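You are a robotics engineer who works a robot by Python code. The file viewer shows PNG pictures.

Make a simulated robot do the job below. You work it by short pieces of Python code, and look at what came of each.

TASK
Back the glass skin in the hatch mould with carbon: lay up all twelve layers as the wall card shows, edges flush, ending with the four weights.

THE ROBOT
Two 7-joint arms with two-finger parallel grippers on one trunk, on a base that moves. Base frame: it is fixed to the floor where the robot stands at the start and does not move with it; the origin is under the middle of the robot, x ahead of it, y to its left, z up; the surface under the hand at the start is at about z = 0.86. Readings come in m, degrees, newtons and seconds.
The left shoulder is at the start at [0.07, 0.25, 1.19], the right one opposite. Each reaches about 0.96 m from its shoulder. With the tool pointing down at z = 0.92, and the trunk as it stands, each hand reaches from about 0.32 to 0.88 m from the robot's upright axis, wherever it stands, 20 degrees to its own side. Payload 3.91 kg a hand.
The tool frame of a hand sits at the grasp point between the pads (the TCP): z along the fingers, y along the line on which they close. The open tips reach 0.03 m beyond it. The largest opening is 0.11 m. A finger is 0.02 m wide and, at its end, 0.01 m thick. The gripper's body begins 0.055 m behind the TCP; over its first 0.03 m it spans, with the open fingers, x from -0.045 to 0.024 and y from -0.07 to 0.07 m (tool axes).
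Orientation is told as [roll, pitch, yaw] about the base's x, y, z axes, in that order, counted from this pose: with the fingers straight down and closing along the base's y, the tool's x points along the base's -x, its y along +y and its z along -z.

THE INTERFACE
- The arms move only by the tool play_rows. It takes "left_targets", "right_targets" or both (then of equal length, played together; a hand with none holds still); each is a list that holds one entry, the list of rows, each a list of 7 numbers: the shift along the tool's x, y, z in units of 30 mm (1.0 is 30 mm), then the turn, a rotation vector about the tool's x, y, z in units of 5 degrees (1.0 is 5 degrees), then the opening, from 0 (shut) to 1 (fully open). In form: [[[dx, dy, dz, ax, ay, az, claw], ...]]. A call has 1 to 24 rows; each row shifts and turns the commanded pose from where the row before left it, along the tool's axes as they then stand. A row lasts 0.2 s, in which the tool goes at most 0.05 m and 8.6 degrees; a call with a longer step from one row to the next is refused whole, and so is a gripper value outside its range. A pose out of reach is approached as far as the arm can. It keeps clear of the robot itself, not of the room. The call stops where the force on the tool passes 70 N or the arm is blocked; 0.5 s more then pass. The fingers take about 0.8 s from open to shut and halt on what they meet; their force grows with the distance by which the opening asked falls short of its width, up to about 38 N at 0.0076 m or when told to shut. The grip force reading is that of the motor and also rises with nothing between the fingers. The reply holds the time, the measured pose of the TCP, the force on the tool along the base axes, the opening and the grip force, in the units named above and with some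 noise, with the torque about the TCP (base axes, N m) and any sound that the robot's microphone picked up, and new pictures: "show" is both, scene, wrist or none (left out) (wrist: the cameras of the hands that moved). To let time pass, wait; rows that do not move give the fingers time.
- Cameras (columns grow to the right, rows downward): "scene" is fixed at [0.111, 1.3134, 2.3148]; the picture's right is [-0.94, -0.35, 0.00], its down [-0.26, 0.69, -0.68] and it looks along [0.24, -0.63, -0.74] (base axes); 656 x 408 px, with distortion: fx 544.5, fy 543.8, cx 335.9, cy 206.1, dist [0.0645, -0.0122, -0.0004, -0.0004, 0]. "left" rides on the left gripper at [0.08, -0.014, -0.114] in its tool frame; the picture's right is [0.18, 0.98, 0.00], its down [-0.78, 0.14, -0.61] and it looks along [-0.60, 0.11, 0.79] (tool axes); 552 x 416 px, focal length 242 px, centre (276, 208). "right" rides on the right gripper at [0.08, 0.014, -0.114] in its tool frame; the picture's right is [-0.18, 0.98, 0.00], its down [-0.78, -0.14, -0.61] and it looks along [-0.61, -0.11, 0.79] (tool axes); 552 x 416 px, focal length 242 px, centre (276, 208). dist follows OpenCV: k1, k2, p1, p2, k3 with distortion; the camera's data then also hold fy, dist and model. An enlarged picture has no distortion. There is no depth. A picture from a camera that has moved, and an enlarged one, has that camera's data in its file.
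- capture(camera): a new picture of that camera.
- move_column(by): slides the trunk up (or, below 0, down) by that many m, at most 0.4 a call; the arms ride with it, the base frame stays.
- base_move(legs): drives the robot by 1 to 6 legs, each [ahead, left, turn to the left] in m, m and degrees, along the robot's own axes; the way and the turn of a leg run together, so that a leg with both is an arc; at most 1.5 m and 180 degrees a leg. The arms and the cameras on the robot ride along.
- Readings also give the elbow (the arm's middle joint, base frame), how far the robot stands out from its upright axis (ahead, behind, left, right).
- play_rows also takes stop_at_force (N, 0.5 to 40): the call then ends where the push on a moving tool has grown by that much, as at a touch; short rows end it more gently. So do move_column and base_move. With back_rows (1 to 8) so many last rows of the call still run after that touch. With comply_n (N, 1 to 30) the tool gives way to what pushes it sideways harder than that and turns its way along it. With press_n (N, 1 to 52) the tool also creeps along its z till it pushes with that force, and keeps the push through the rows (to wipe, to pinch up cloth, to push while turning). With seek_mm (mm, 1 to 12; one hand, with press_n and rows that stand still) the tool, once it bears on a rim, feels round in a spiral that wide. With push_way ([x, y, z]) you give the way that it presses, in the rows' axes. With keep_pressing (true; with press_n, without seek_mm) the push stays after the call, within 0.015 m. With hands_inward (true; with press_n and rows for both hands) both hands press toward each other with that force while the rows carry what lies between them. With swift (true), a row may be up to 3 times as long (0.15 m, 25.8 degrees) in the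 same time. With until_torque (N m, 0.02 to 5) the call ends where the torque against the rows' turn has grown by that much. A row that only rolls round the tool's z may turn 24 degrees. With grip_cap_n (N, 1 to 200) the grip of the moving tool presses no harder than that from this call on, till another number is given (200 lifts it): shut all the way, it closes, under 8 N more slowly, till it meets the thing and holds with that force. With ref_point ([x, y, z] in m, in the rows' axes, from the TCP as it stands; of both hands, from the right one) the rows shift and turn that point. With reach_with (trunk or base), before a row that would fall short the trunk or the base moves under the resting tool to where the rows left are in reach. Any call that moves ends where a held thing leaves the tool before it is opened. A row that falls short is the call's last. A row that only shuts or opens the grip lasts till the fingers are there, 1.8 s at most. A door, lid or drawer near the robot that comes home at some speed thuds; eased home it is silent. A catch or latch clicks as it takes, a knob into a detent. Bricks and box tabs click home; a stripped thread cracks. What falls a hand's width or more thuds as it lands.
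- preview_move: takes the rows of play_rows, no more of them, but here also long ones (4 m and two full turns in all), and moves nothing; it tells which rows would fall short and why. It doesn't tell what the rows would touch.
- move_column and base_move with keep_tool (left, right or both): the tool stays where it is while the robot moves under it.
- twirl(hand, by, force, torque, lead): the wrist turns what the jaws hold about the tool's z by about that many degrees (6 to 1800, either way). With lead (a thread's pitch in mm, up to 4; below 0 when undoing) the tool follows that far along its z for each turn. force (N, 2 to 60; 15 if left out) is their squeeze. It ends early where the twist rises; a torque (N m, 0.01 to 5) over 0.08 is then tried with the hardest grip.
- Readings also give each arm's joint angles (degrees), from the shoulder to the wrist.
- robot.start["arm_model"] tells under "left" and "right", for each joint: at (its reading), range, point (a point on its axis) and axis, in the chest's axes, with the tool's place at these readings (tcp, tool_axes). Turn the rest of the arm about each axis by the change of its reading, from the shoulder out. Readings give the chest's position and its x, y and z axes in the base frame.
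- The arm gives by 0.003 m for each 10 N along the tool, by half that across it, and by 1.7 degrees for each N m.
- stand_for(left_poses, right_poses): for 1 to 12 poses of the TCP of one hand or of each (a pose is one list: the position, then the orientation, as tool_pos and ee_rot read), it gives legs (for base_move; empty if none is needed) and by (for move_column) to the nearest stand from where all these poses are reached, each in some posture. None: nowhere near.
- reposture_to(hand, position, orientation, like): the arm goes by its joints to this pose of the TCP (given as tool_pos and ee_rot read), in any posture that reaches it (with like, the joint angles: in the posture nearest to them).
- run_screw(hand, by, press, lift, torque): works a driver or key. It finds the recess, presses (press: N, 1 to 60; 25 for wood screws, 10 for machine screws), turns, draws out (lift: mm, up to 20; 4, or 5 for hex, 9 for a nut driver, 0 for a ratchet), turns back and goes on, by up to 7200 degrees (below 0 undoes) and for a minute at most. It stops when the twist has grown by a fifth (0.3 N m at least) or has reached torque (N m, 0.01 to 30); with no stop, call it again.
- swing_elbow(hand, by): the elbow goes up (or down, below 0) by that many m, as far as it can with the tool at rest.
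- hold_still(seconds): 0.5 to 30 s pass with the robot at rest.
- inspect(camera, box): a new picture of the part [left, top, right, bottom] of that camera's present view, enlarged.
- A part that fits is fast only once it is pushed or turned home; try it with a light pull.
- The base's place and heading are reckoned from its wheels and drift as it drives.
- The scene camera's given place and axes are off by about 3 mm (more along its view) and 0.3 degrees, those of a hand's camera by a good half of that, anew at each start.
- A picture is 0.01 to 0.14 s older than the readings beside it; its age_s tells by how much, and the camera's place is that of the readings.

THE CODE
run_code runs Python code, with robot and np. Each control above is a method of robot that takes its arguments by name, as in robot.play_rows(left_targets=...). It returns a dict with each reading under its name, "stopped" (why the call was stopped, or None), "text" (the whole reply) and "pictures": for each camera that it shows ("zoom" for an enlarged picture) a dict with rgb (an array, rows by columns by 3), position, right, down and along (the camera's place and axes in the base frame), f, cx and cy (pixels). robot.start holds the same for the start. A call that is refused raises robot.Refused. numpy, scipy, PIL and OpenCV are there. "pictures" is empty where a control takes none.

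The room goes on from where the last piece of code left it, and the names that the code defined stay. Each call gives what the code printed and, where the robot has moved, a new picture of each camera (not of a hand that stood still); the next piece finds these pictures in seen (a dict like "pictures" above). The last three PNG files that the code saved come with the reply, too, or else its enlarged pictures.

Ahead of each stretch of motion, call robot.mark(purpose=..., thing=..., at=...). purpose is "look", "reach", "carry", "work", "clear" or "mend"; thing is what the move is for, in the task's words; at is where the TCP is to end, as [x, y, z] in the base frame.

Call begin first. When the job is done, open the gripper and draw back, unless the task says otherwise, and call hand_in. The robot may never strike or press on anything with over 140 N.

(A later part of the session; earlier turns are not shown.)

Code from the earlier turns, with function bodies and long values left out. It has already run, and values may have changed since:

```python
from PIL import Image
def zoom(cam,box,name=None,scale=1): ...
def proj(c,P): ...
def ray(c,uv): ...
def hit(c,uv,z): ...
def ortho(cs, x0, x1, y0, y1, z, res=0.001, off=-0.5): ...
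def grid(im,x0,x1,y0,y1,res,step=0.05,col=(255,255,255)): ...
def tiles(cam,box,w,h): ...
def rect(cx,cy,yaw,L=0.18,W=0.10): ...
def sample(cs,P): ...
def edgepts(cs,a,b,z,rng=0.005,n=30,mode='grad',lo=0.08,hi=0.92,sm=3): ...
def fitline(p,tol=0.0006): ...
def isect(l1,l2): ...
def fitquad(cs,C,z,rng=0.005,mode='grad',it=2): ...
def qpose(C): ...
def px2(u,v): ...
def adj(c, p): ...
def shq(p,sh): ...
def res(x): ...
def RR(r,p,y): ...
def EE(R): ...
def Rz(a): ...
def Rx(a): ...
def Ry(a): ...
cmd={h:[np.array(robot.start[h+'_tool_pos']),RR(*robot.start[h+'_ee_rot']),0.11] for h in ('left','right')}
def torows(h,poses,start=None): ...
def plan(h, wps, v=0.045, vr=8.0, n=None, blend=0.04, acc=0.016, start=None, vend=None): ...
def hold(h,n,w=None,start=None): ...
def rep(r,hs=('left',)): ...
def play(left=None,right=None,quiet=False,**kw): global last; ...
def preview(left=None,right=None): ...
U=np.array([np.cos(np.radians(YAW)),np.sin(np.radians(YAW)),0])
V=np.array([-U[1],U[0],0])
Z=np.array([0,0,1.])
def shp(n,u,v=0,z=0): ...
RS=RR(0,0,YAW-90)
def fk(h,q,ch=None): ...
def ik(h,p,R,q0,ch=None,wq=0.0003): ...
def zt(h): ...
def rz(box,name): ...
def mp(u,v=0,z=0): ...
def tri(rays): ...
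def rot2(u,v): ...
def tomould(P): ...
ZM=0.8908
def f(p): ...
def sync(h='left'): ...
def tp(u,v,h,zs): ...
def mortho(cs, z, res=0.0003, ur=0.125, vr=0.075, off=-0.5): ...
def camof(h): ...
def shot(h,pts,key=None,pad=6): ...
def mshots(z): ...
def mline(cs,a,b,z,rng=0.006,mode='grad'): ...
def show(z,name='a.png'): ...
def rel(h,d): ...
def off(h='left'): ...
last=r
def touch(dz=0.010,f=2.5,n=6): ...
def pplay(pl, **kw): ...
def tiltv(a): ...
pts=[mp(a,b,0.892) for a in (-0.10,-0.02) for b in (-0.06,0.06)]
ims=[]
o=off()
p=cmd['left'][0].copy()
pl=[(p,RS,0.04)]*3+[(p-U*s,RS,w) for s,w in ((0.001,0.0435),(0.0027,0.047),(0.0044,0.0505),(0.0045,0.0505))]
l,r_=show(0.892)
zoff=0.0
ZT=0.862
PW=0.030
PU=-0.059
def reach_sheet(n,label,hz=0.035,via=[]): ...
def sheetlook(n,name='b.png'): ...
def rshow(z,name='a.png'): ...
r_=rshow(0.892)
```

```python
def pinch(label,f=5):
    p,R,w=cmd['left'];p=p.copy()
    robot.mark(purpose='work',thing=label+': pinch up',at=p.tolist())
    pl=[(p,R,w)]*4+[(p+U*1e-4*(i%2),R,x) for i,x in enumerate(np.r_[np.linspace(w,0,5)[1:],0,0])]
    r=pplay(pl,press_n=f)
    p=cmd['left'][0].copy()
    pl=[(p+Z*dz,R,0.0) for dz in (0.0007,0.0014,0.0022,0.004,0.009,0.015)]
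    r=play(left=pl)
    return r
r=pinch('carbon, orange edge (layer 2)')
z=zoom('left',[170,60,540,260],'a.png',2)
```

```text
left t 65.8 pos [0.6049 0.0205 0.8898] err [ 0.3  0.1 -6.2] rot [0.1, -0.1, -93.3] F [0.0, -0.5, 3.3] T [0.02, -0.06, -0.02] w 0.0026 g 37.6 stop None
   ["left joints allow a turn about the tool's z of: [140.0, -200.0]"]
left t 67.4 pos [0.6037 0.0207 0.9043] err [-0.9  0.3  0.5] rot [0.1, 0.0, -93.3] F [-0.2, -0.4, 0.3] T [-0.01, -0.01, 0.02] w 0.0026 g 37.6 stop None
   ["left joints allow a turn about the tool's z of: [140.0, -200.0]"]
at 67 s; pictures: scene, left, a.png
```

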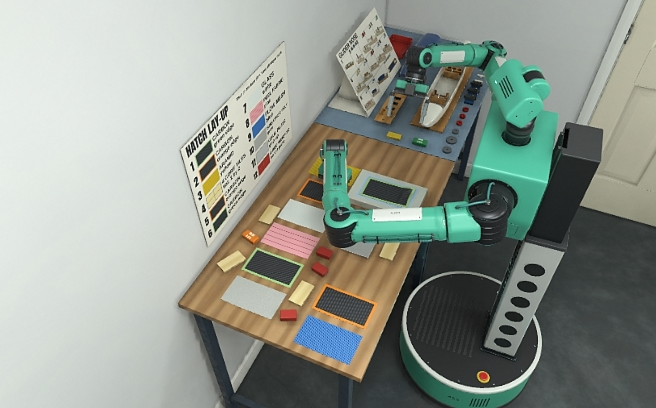

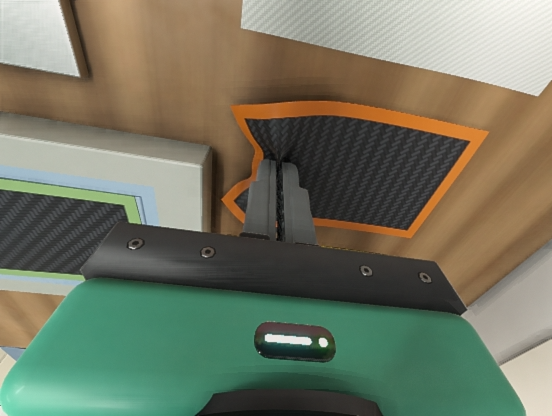

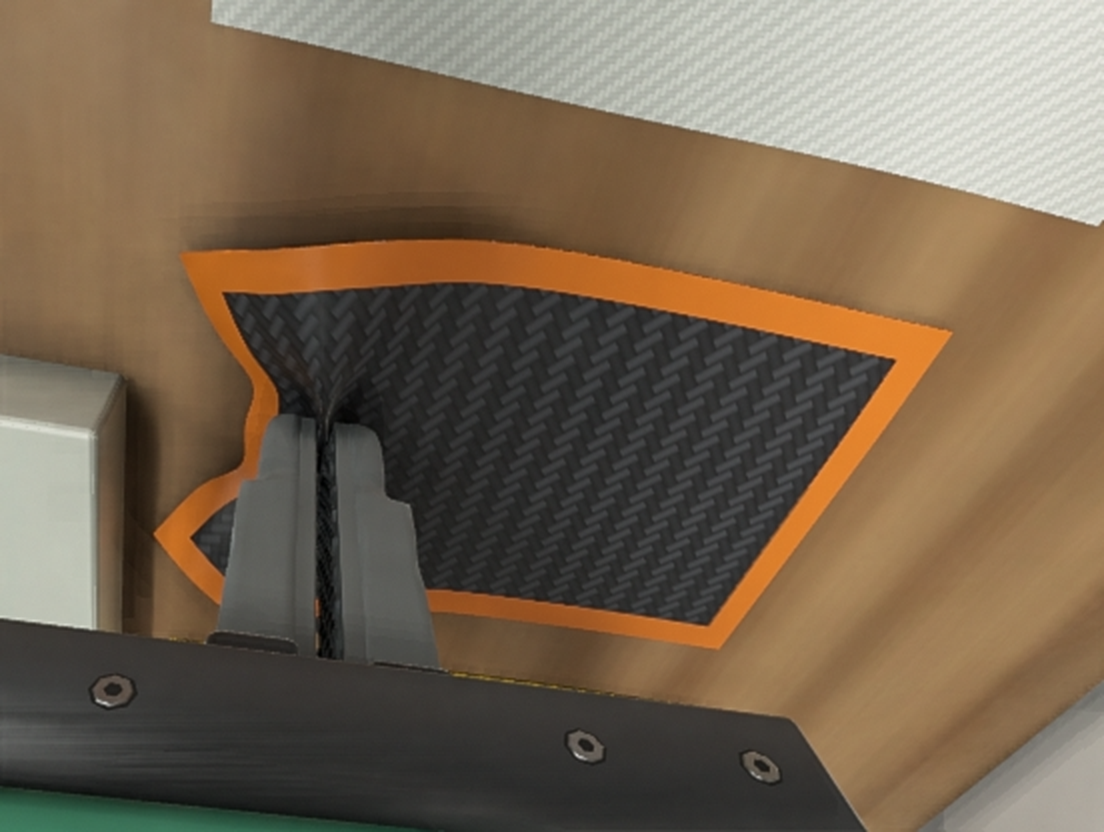

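```python
def carry_lay(n,label,zs,uend=-0.040,v=-0.0005,via=[],hl=0.136,ul=0.096):
    robot.mark(purpose='carry',thing=label,at=tp(uend-0.006,v,0.001,zs).tolist())
    ztop=zs+0.03+hl+0.016
    p=cmd['left'][0]
    a=plan('left',[(shp(n,-0.005,0,ztop+0.004),RS,0)]+via+[(tp(ul+0.004,v-0.002,hl+0.012,zs),RS,0)],v=0.035,acc=0.010,blend=0.05,vend=0.007)
    d=ul-0.094
    wp=[(0.092+d,v-0.002,hl-0.002),(0.065+d,v-0.002,hl-0.013),(0.034+d/2,v-0.001,0.10),(-0.006,v-0.001,0.06),(uend+0.008,v,0.027),(uend,v,0.013)]
    b=plan('left',[(tp(*x,zs),RS,0) for x in wp],v=0.017,acc=0.008,blend=0.015,start=a[-1])
    r=play(left=a,quiet=True)
    if r['stopped'] or r['left_width']<0.001: rep(r);return r
    return play(left=b)
def meas(z,uf=0.093,name='a.png',rng=0.007):
    l,r_=show(z,name)
    print('TCP',tomould(np.array(last['left_tool_pos'])))
    for cs in (l,r_):
        print('far',mline(cs,(uf,-0.04),(uf,0.04),z,rng),'left',mline(cs,(0.01,0.05),(0.08,0.05),z,0.005),'right',mline(cs,(0.01,-0.05),(0.08,-0.05),z,0.005))
r=carry_lay('orangeF','carbon, orange edge (layer 2)',0.892)
meas(0.893)
z=rz([200,60,380,195],'b.png')
```

```text
left t 73.9 pos [ 0.3869 -0.0395  0.9353] err [0.5 0.4 0.3] rot [0.0, 0.0, -93.3] F [0.6, -0.4, 0.9] T [-0.01, -0.05, 0.01] w 0.0026 g 37.9 stop None
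   ["left joints allow a turn about the tool's z of: [180.0, -170.0]"]
TCP [-0.0396 -0.0001  0.9353]
far [87.3 87.7  1. ] left [51.  50.2  1. ] right [-50.2 -49.6   1. ]
far [87.  87.5  1. ] left [50.8 50.   1. ] right [-49.7 -49.4   1. ]
at 74 s; pictures: scene, left, a.png, b.png
```

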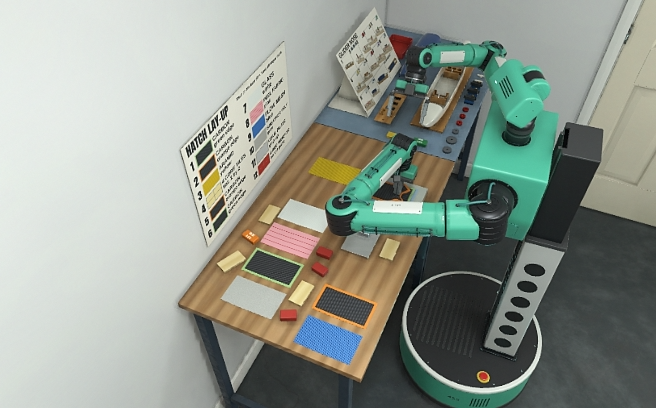

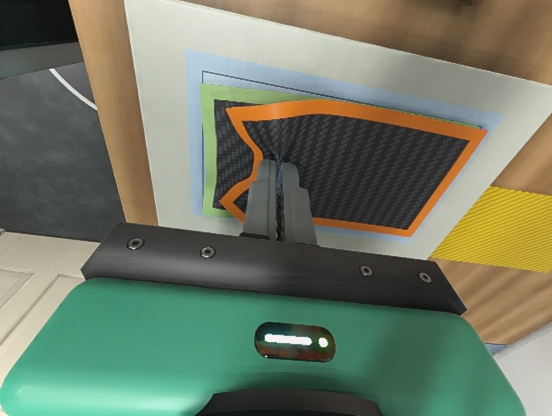

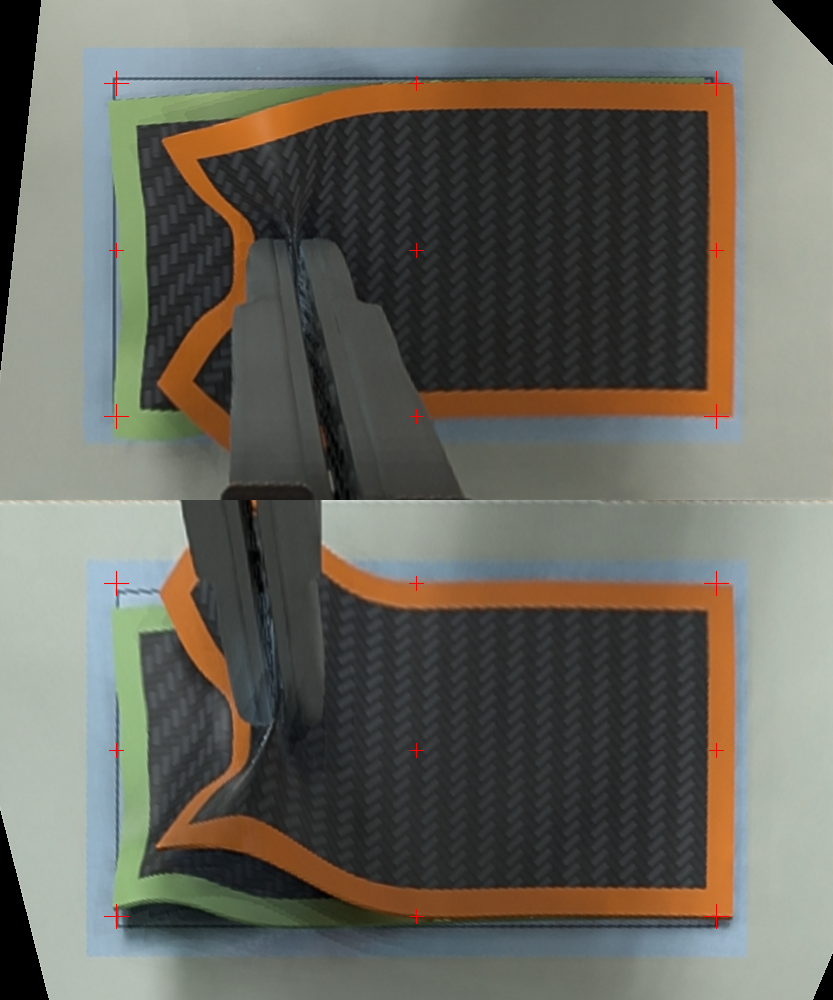

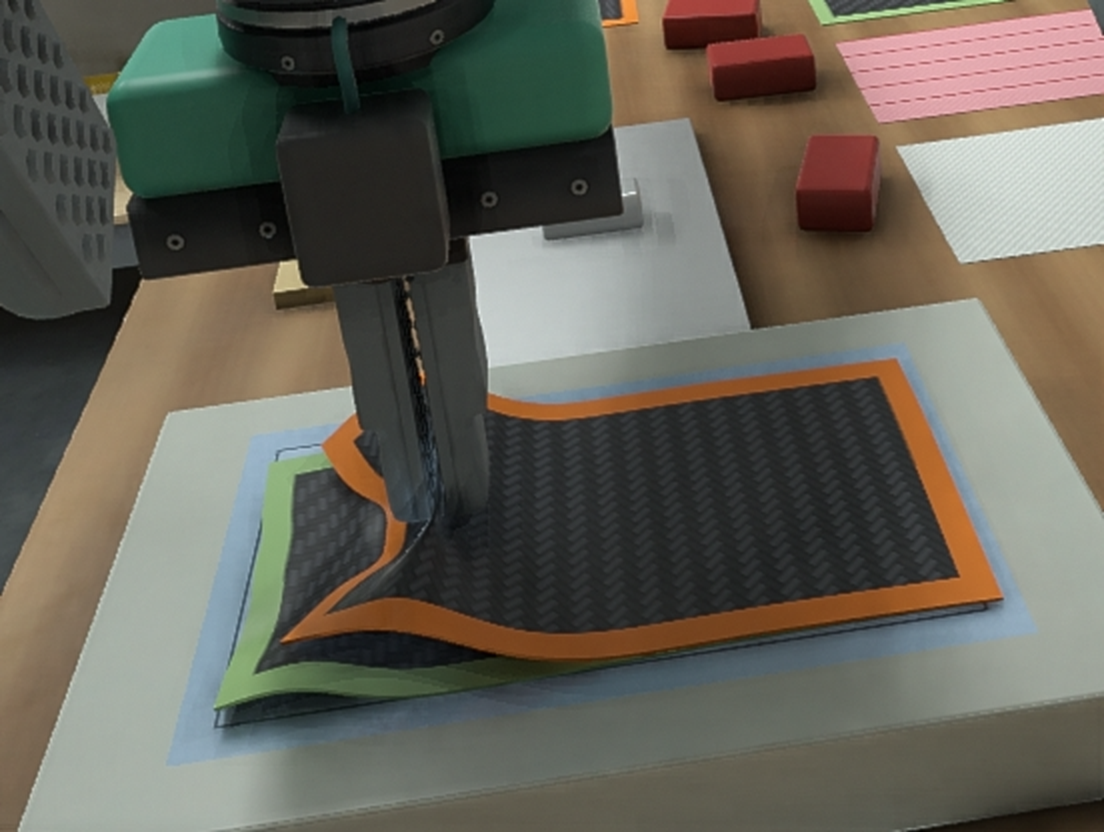

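```python
z=rz([290,80,350,135],'b.png')
z=zoom('left',[215,100,335,230],'c.png',2)
```

```text
at 74 s; pictures: b.png, c.png
```

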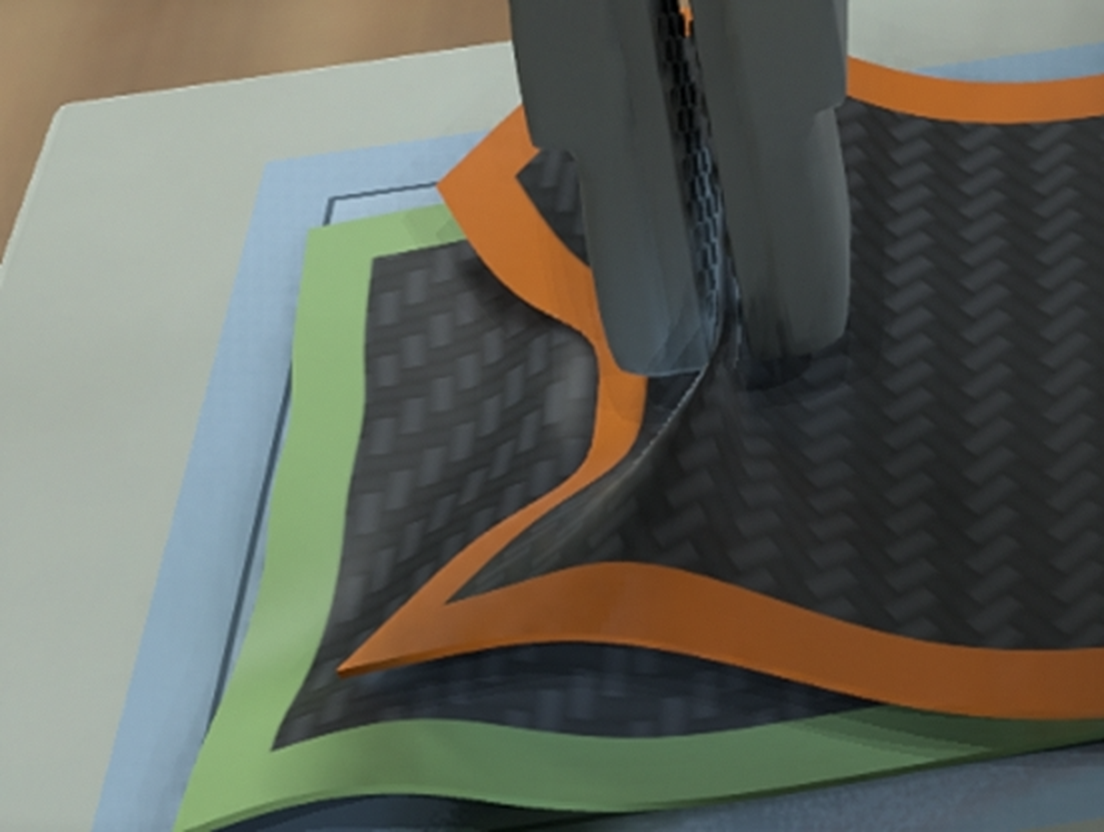

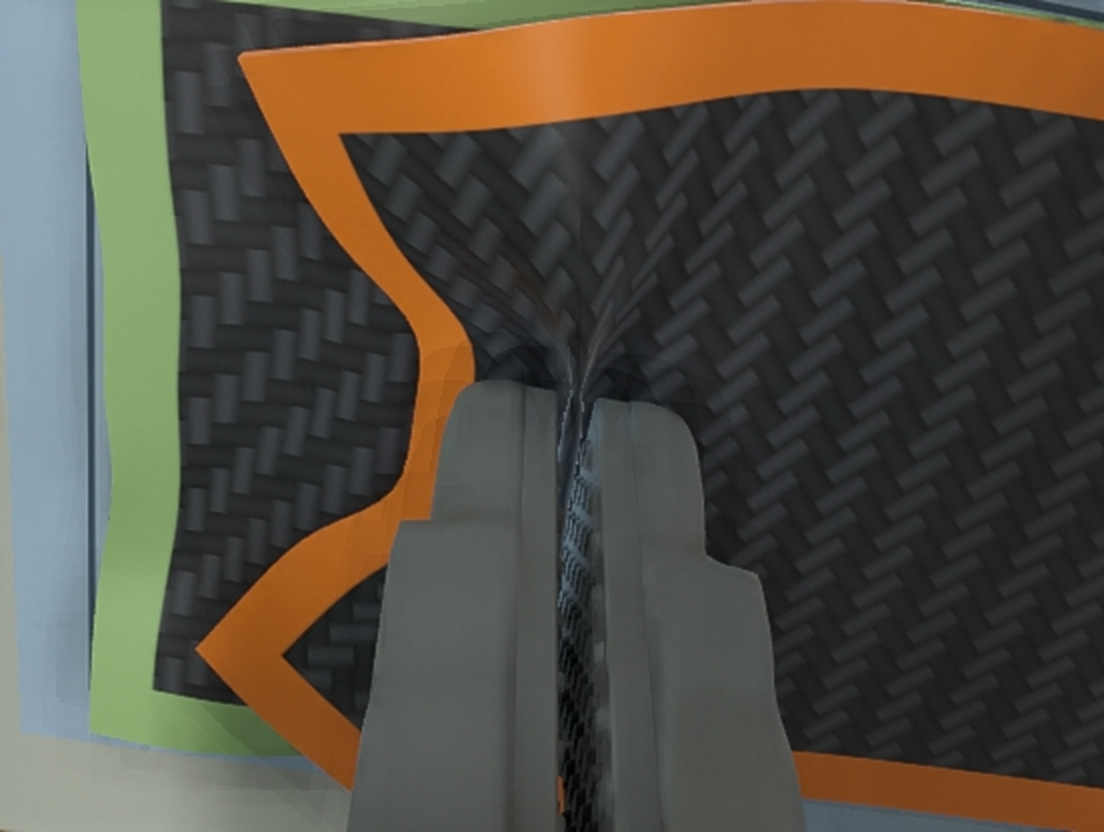

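```python
def setdown(u,v,zs,label,f=8):
    o=off();o[2]=0
    pl=plan('left',[(tp(u+0.002,v,0.011,zs)+o,RS,0),(tp(u,v,0.003,zs)+o,RS,0)],v=0.006,acc=0.004,blend=0.003)
    r=play(left=pl)
    robot.mark(purpose='work',thing=label+': spread the fold flat',at=tp(u-0.013,v,0.001,zs).tolist())
def spread(ws,ss,f=8,pre=0):
    p,R,w=cmd['left'];p=p.copy()
    pl=[(p,R,w)]*pre+[(p-U*s,R,x) for s,x in zip(ss,ws)]
    r=pplay(pl,press_n=f);print('TCP',tomould(np.array(last['left_tool_pos'])));return r
setdown(-0.0503,-0.0003,0.893,'carbon, orange edge (layer 2)')
meas(0.8935,0.090,'b.png',0.004)
r=spread([0.007,0.011,0.015,0.019],[0.001,0.003,0.005,0.007],pre=4)
meas(0.8935,0.090,'a.png',0.004)
z=rz([290,75,370,145],'c.png')
```

```text
left t 75.2 pos [ 0.3737 -0.0377  0.9272] err [-2.   1.8  1.2] rot [0.0, 0.0, -93.3] F [0.1, -0.9, 0.1] T [-0.01, 0.01, 0.01] w 0.0026 g 37.8 stop None
   ["left joints allow a turn about the tool's z of: [180.0, -160.0]"]
TCP [-0.0529  0.0009  0.9272]
far [87.2 87.2  1. ] left [50.  48.8  1. ] right [-49.8 -49.8   1. ]
far [90.3 90.6  1. ] left [50.1 48.8  1. ] right [-49.9 -50.2   1. ]
left t 77.2 pos [ 0.3692 -0.0381  0.9235] err [ 0.5  1.  -2.5] rot [0.1, 0.1, -93.3] F [4.2, 0.7, 7.9] T [0.01, -0.1, 0.0] w 0.0194 g 0.0 stop None
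   ["left joints allow a turn about the tool's z of: [180.0, -160.0]"]
TCP [-0.0573  0.0003  0.9235]
TCP [-0.0573  0.0003  0.9235]
far [88.3 89.   1. ] left [50.3 48.9  1. ] right [-50.6 -50.7   1. ]
far [88.4 89.4  1. ] left [49.5 48.2  1. ] right [-50.6 -50.9   1. ]
at 77 s; pictures: scene, left, b.png, a.png, c.png
```

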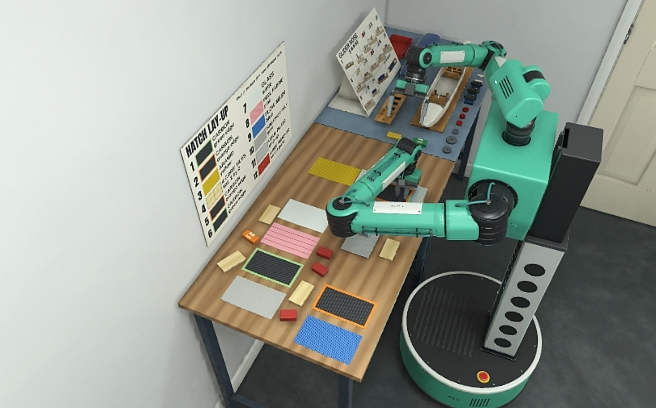

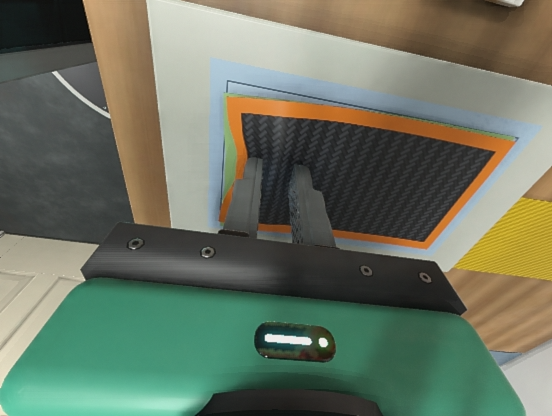

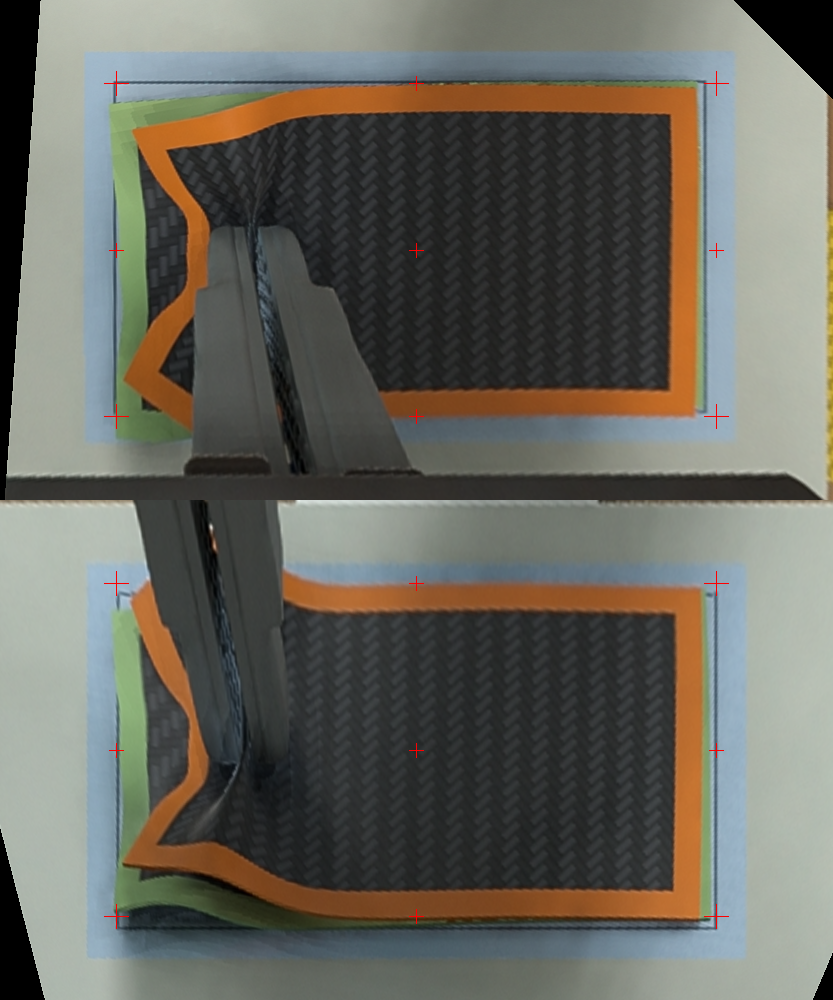

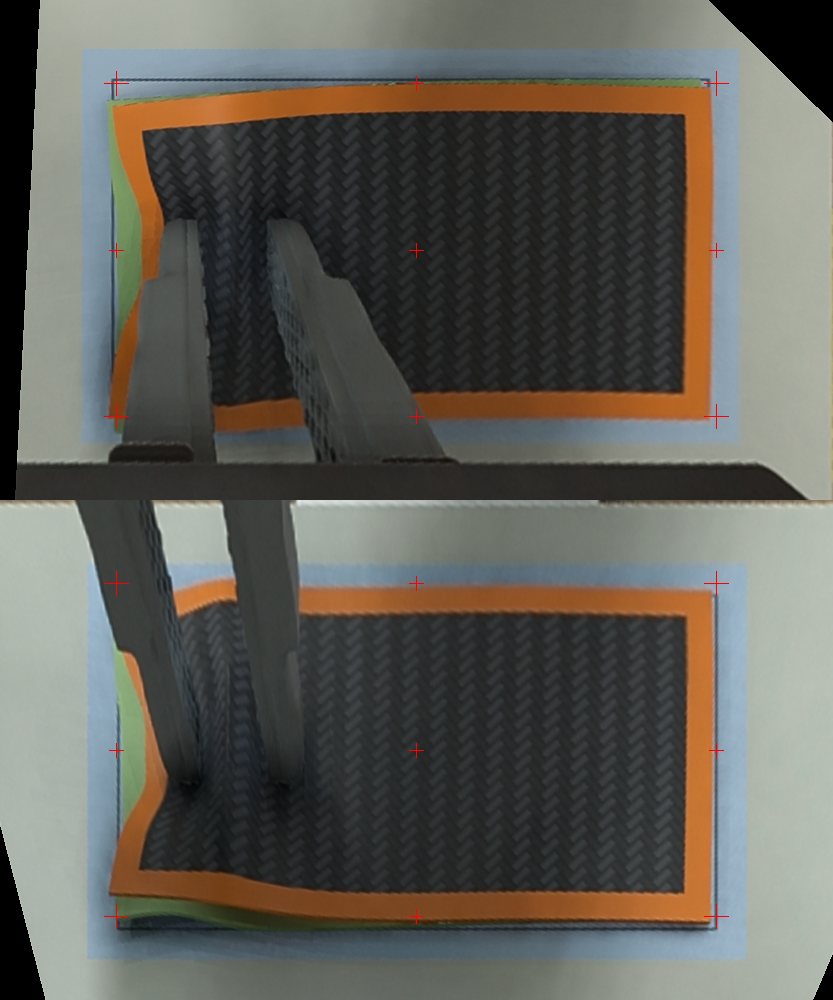

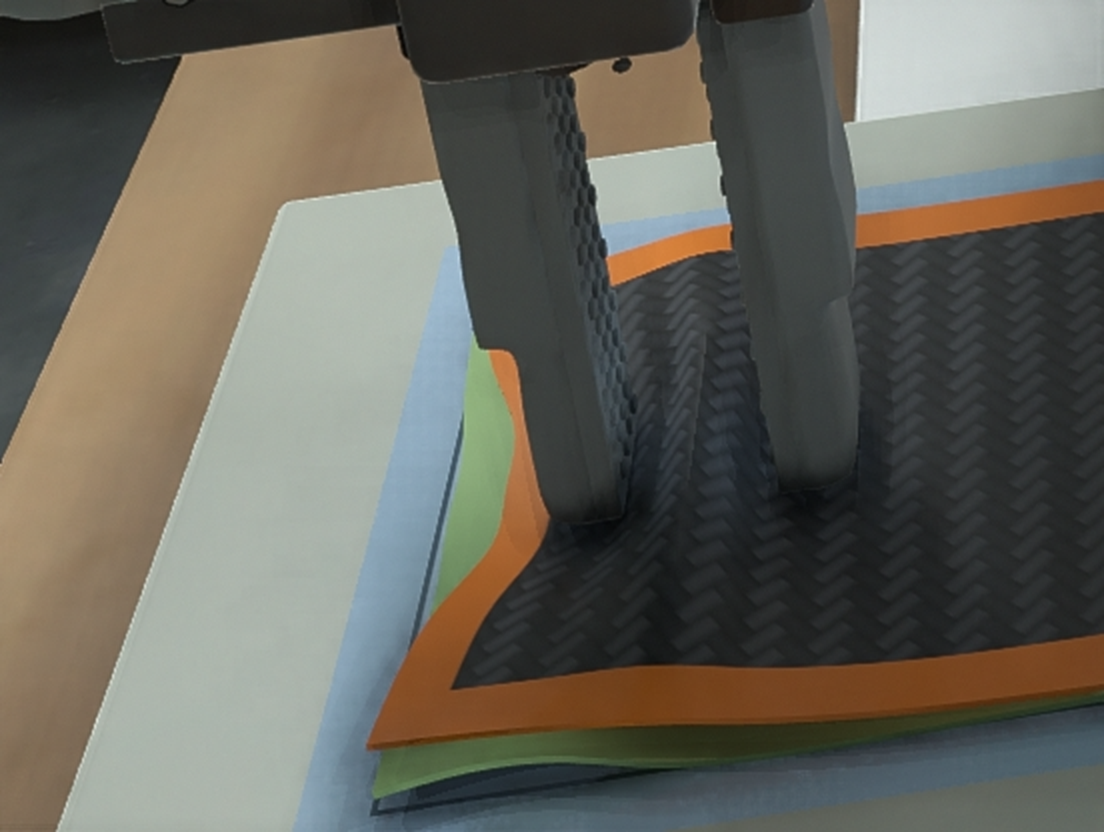

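```python
r=spread([0.0235,0.028,0.032],[0.002,0.0042,0.0062])
meas(0.8935,0.090,'a.png',0.004)
z=rz([290,75,370,145],'c.png')
```

```text
left t 78.3 pos [ 0.3635 -0.0382  0.9229] err [1.  0.5 1.8] rot [0.0, -0.1, -93.2] F [3.7, 0.4, 7.7] T [0.03, -0.13, -0.03] w 0.0315 g 0.1 stop None
   ["left joints allow a turn about the tool's z of: [190.0, -160.0]"]
TCP [-0.063  -0.0002  0.9229]
TCP [-0.063  -0.0002  0.9229]
far [88.  87.7  1. ] left [50.2 48.6  1. ] right [-50.  -50.3   1. ]
far [90.4 90.4  0.5] left [49.8 48.3  1. ] right [-50.1 -51.    1. ]
at 78 s; pictures: scene, left, a.png, c.png
```

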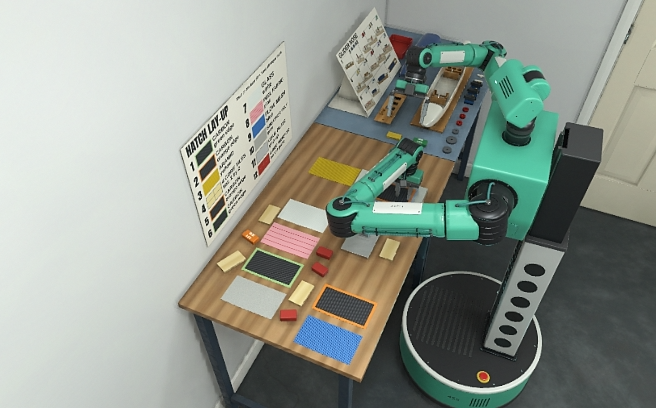

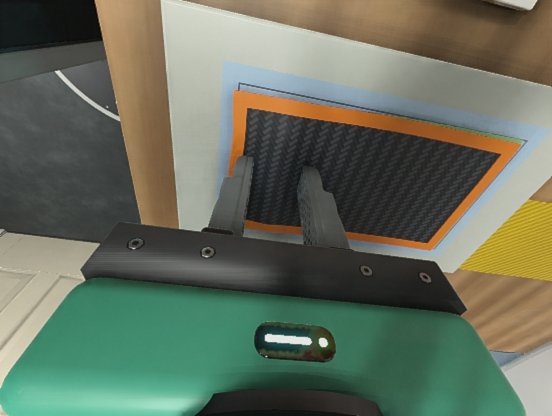

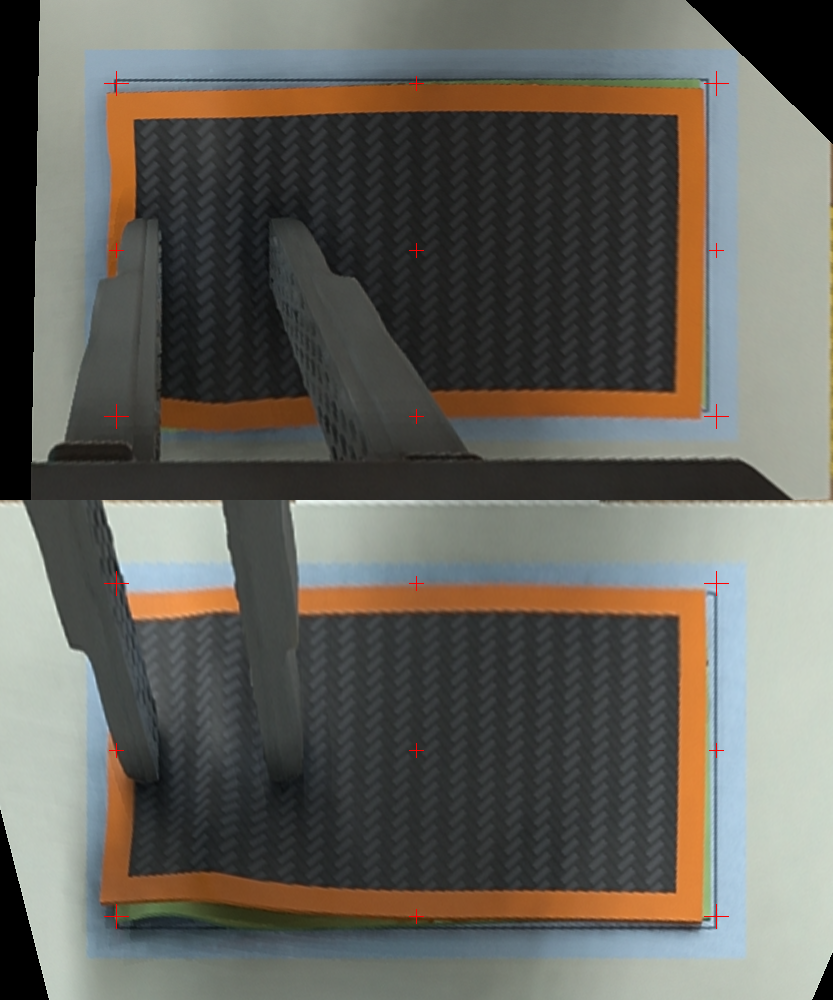

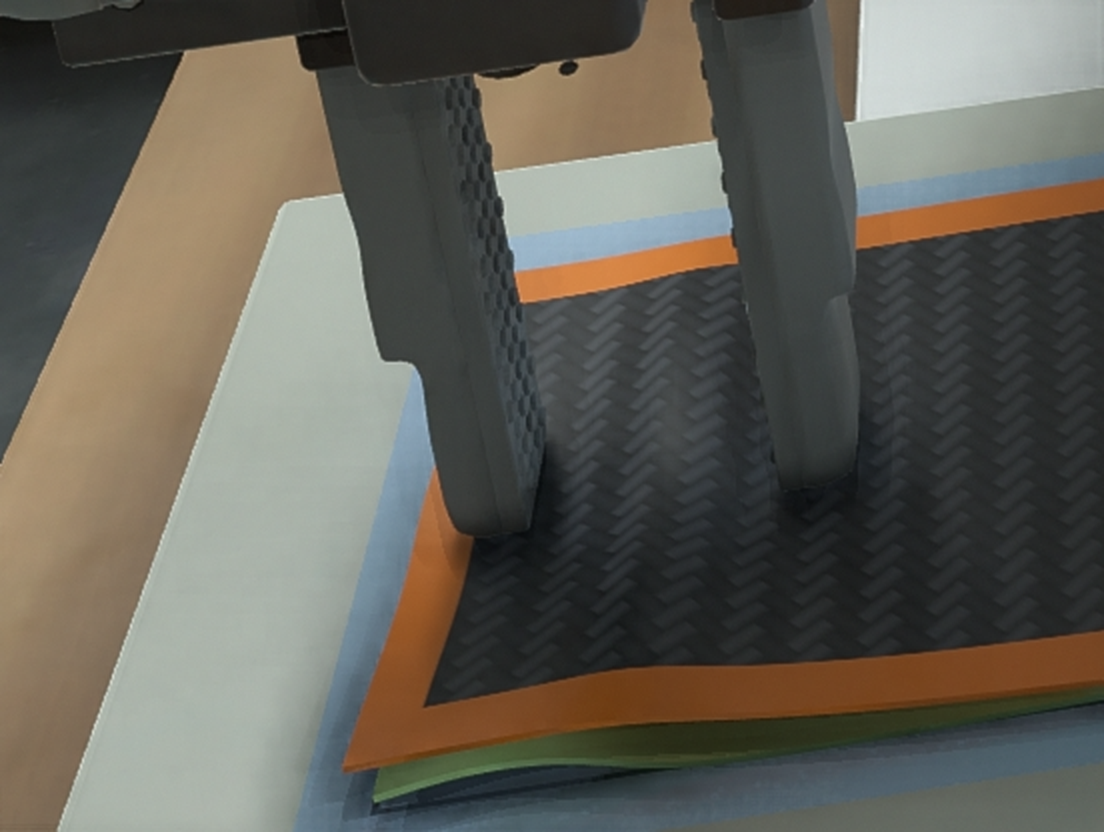

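```python
r=spread([0.032,0.032,0.032],[-0.003,-0.0058,-0.0072],f=6)
meas(0.8935,0.090,'a.png',0.004)
```

```text
left t 79.2 pos [ 0.368  -0.0386  0.9241] err [-1.7  0.6  3.5] rot [-0.3, -0.2, -93.5] F [-2.6, -0.5, 5.6] T [0.02, 0.01, 0.01] w 0.0311 g 0.0 stop None
   ["left joints allow a turn about the tool's z of: [180.0, -160.0]"]
TCP [-0.0585 -0.0003  0.9241]
TCP [-0.0585 -0.0003  0.9241]
far [88.7 90.3  1. ] left [50.  48.3  0.9] right [-50.5 -51.    1. ]
far [90.2 90.2  0.8] left [49.5 47.8  1. ] right [-50.5 -51.6   1. ]
at 79 s; pictures: scene, left, a.png
```

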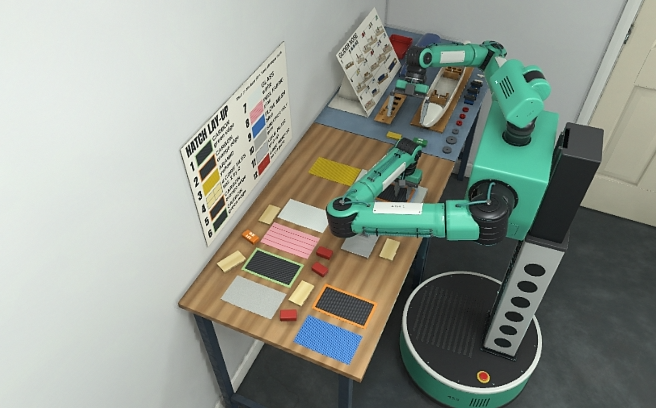

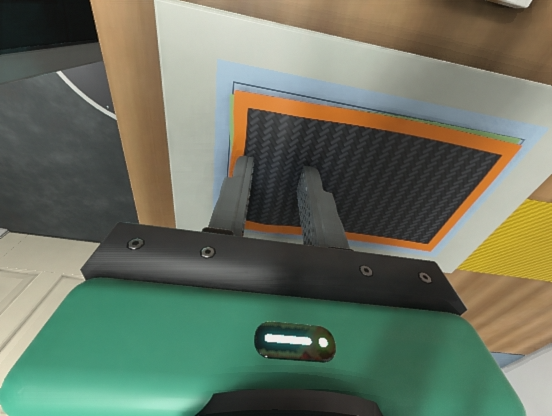

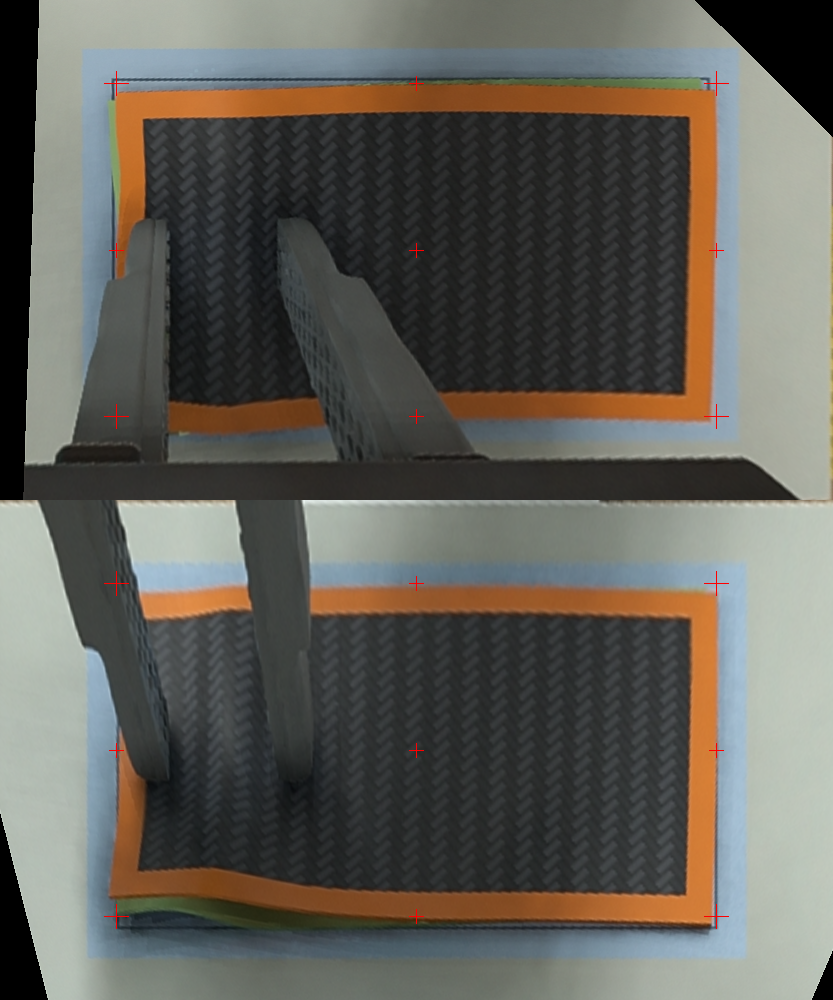

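```python
def reach_sheet(n,label,hz=0.035,via=[],relax=0.0,dv=0.0):
    pin=shp(n,PU,dv,ZT+0.03)
    robot.mark(purpose='reach',thing=label,at=pin.tolist())
    p,R,w=cmd['left']
    top=max(p[2]+hz,pin[2]+0.05)
    first=[(p+U*relax+Z*0.002,R,w)]
    p=first[0][0]
    pl=first+plan('left',[(np.r_[p[:2],top],R,w)]+via+[(np.r_[pin[:2],top-0.005],RS,PW),(pin+Z*0.004,RS,PW)],v=0.04,acc=0.012,blend=0.03,vend=0.008,start=first[0])
    preview(left=pl[:24]) if False else None
    r=play(left=pl)
    return pin
preview(left=[(shp('aramid',PU,0,z),RS,PW) for z in (0.95,0.892)]+[(shp('aramid',-0.005,0,1.08),RS,0)])
pin=reach_sheet('aramid','aramid, yellow (layer 3)',relax=-0.002)
sheetlook('aramid')
r_=rshow(0.8935)
z=rz([290,75,370,145],'c.png')
```

```text
every row is in reach
left t 82.3 pos [ 0.597  -0.103   0.8943] err [-0.2  1.1 -1.7] rot [0.0, 0.1, -93.3] F [0.3, -1.4, 0.0] T [0.0, 0.03, 0.01] w 0.0305 g 0.1 stop None
   ["left joints allow a turn about the tool's z of: [150.0, -210.0]"]
from TCP: near (np.float64(-31.4), np.float64(0.99), np.float64(1.0)) far (np.float64(149.2), np.float64(0.96), np.float64(0.97)) left (np.float64(48.1), np.float64(0.31), np.float64(0.77)) right (np.float64(-50.6), np.float64(-0.81), np.float64(0.87))
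at 82 s; pictures: scene, left, b.png, a.png, c.png
```

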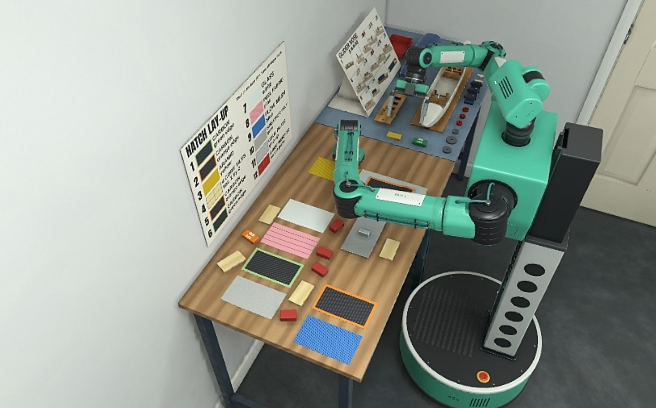

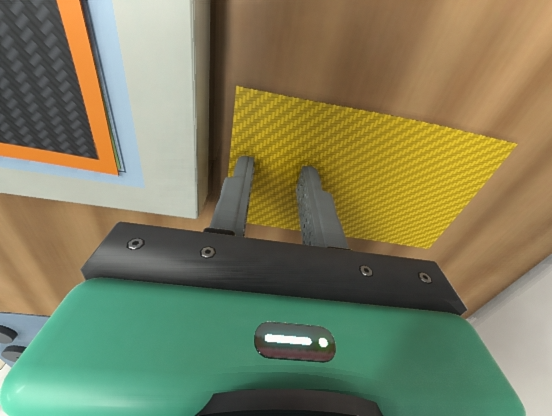

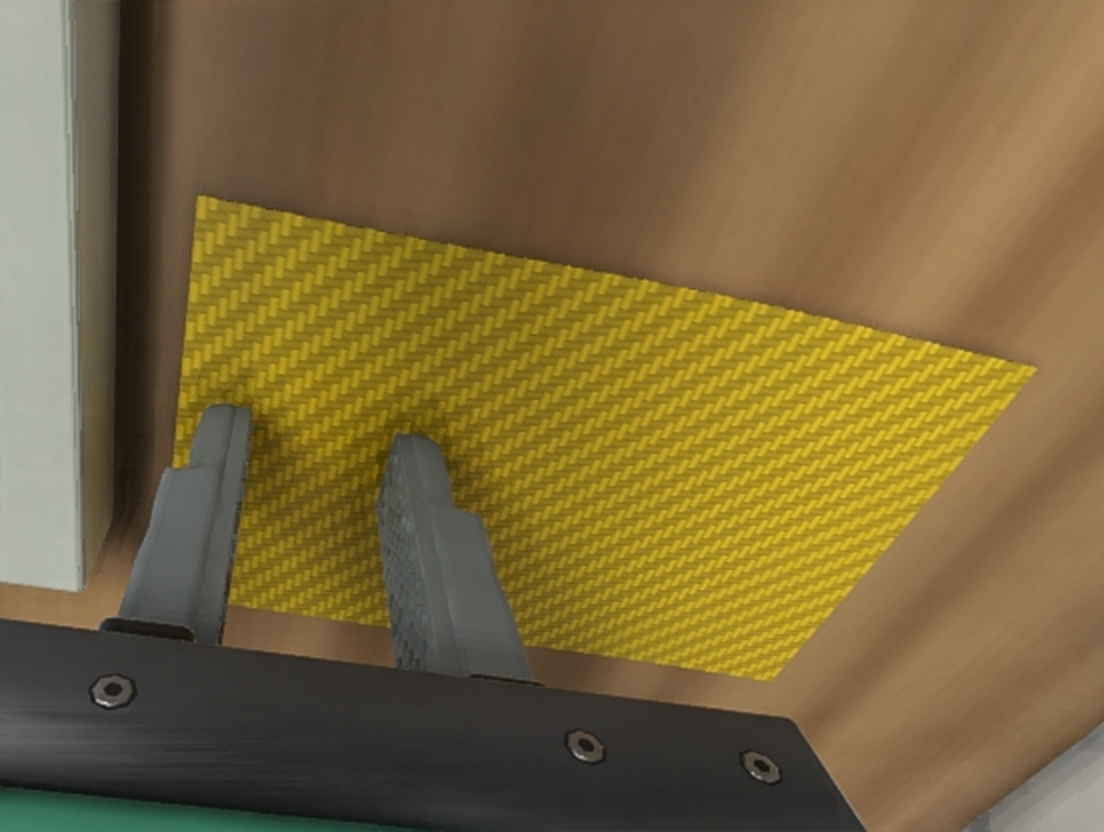

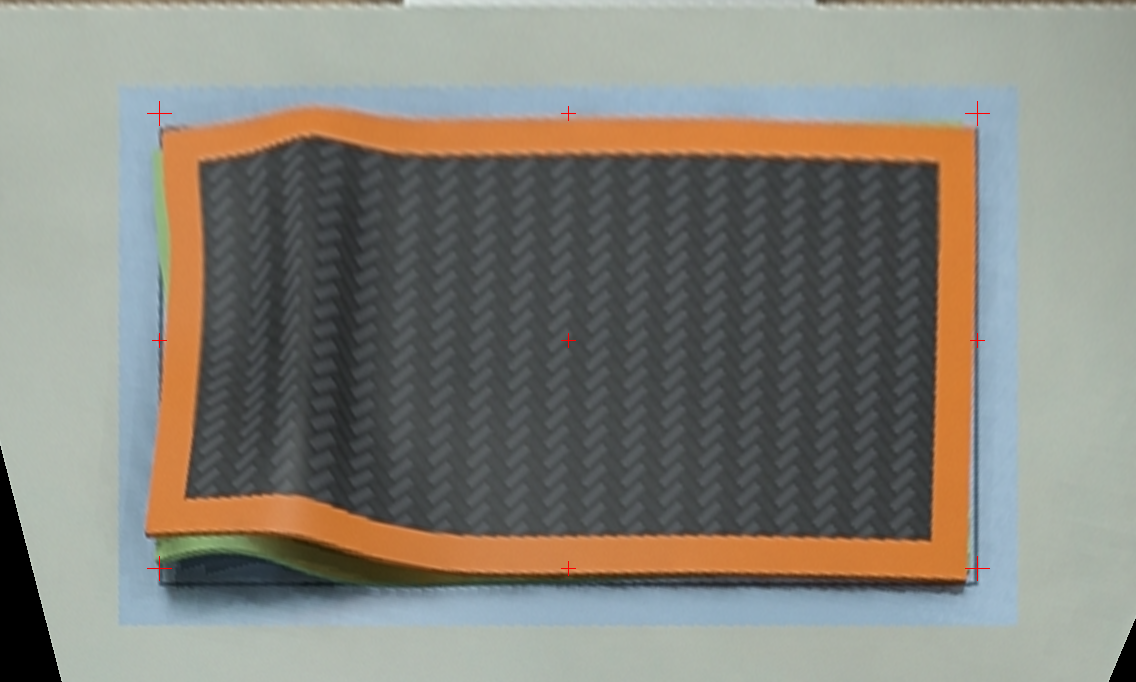

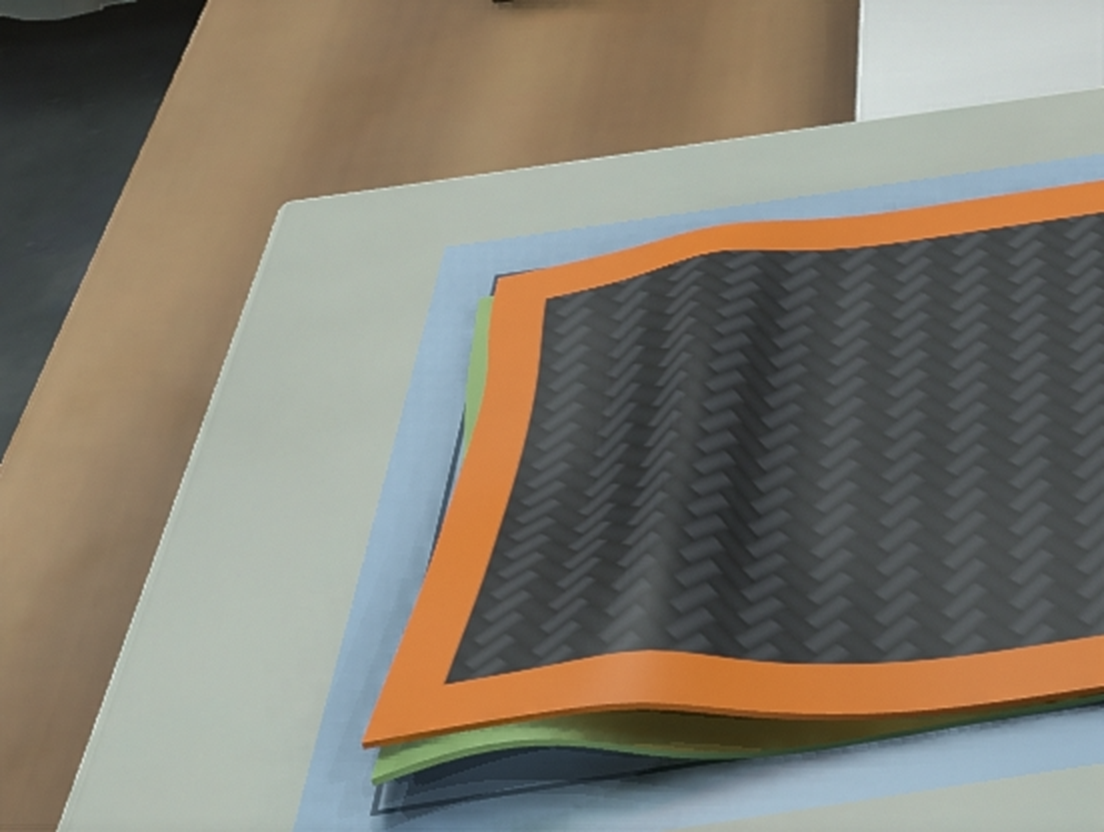

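```python
r=pinch('aramid, yellow (layer 3)')
z=zoom('left',[170,60,540,260],'c.png',2)
if r['left_width']>0.0012 and r['left_grasp_force']>20:
    r=carry_lay('aramid','aramid, yellow (layer 3)',0.8945,uend=-0.042,v=0.0015,ul=0.095)
    meas(0.8945,0.094,rng=0.005)
    z=rz([200,60,380,195],'b.png')
```

```text
left t 85.3 pos [ 0.5965 -0.1047  0.8912] err [-0.8 -0.6 -4.8] rot [0.1, 0.2, -93.3] F [0.7, 1.6, 5.1] T [0.06, -0.03, -0.04] w 0.0023 g 38.6 stop None
   ["left joints allow a turn about the tool's z of: [150.0, -210.0]"]
left t 86.9 pos [ 0.5965 -0.1035  0.9053] err [-0.8  0.6  0.6] rot [0.0, 0.1, -93.3] F [-0.4, 0.9, 0.5] T [-0.03, 0.01, 0.0] w 0.0023 g 37.9 stop None
   ["left joints allow a turn about the tool's z of: [150.0, -210.0]"]
left t 93.5 pos [ 0.3837 -0.0371  0.9364] err [-0.9  0.7 -1.1] rot [0.0, 0.2, -93.3] F [-0.1, -0.2, 0.3] T [0.01, -0.01, 0.02] w 0.0023 g 37.4 stop None
   ["left joints allow a turn about the tool's z of: [180.0, -160.0]"]
TCP [-0.0429  0.0021  0.9364]
far [91.7 92.6  1. ] left [51.4 50.5  1. ] right [-49.8 -50.5   1. ]
far [91.8 92.8  1. ] left [52.1 51.   1. ] right [-47.8 -48.3   0.8]
at 93 s; pictures: scene, left, c.png, a.png, b.png
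```

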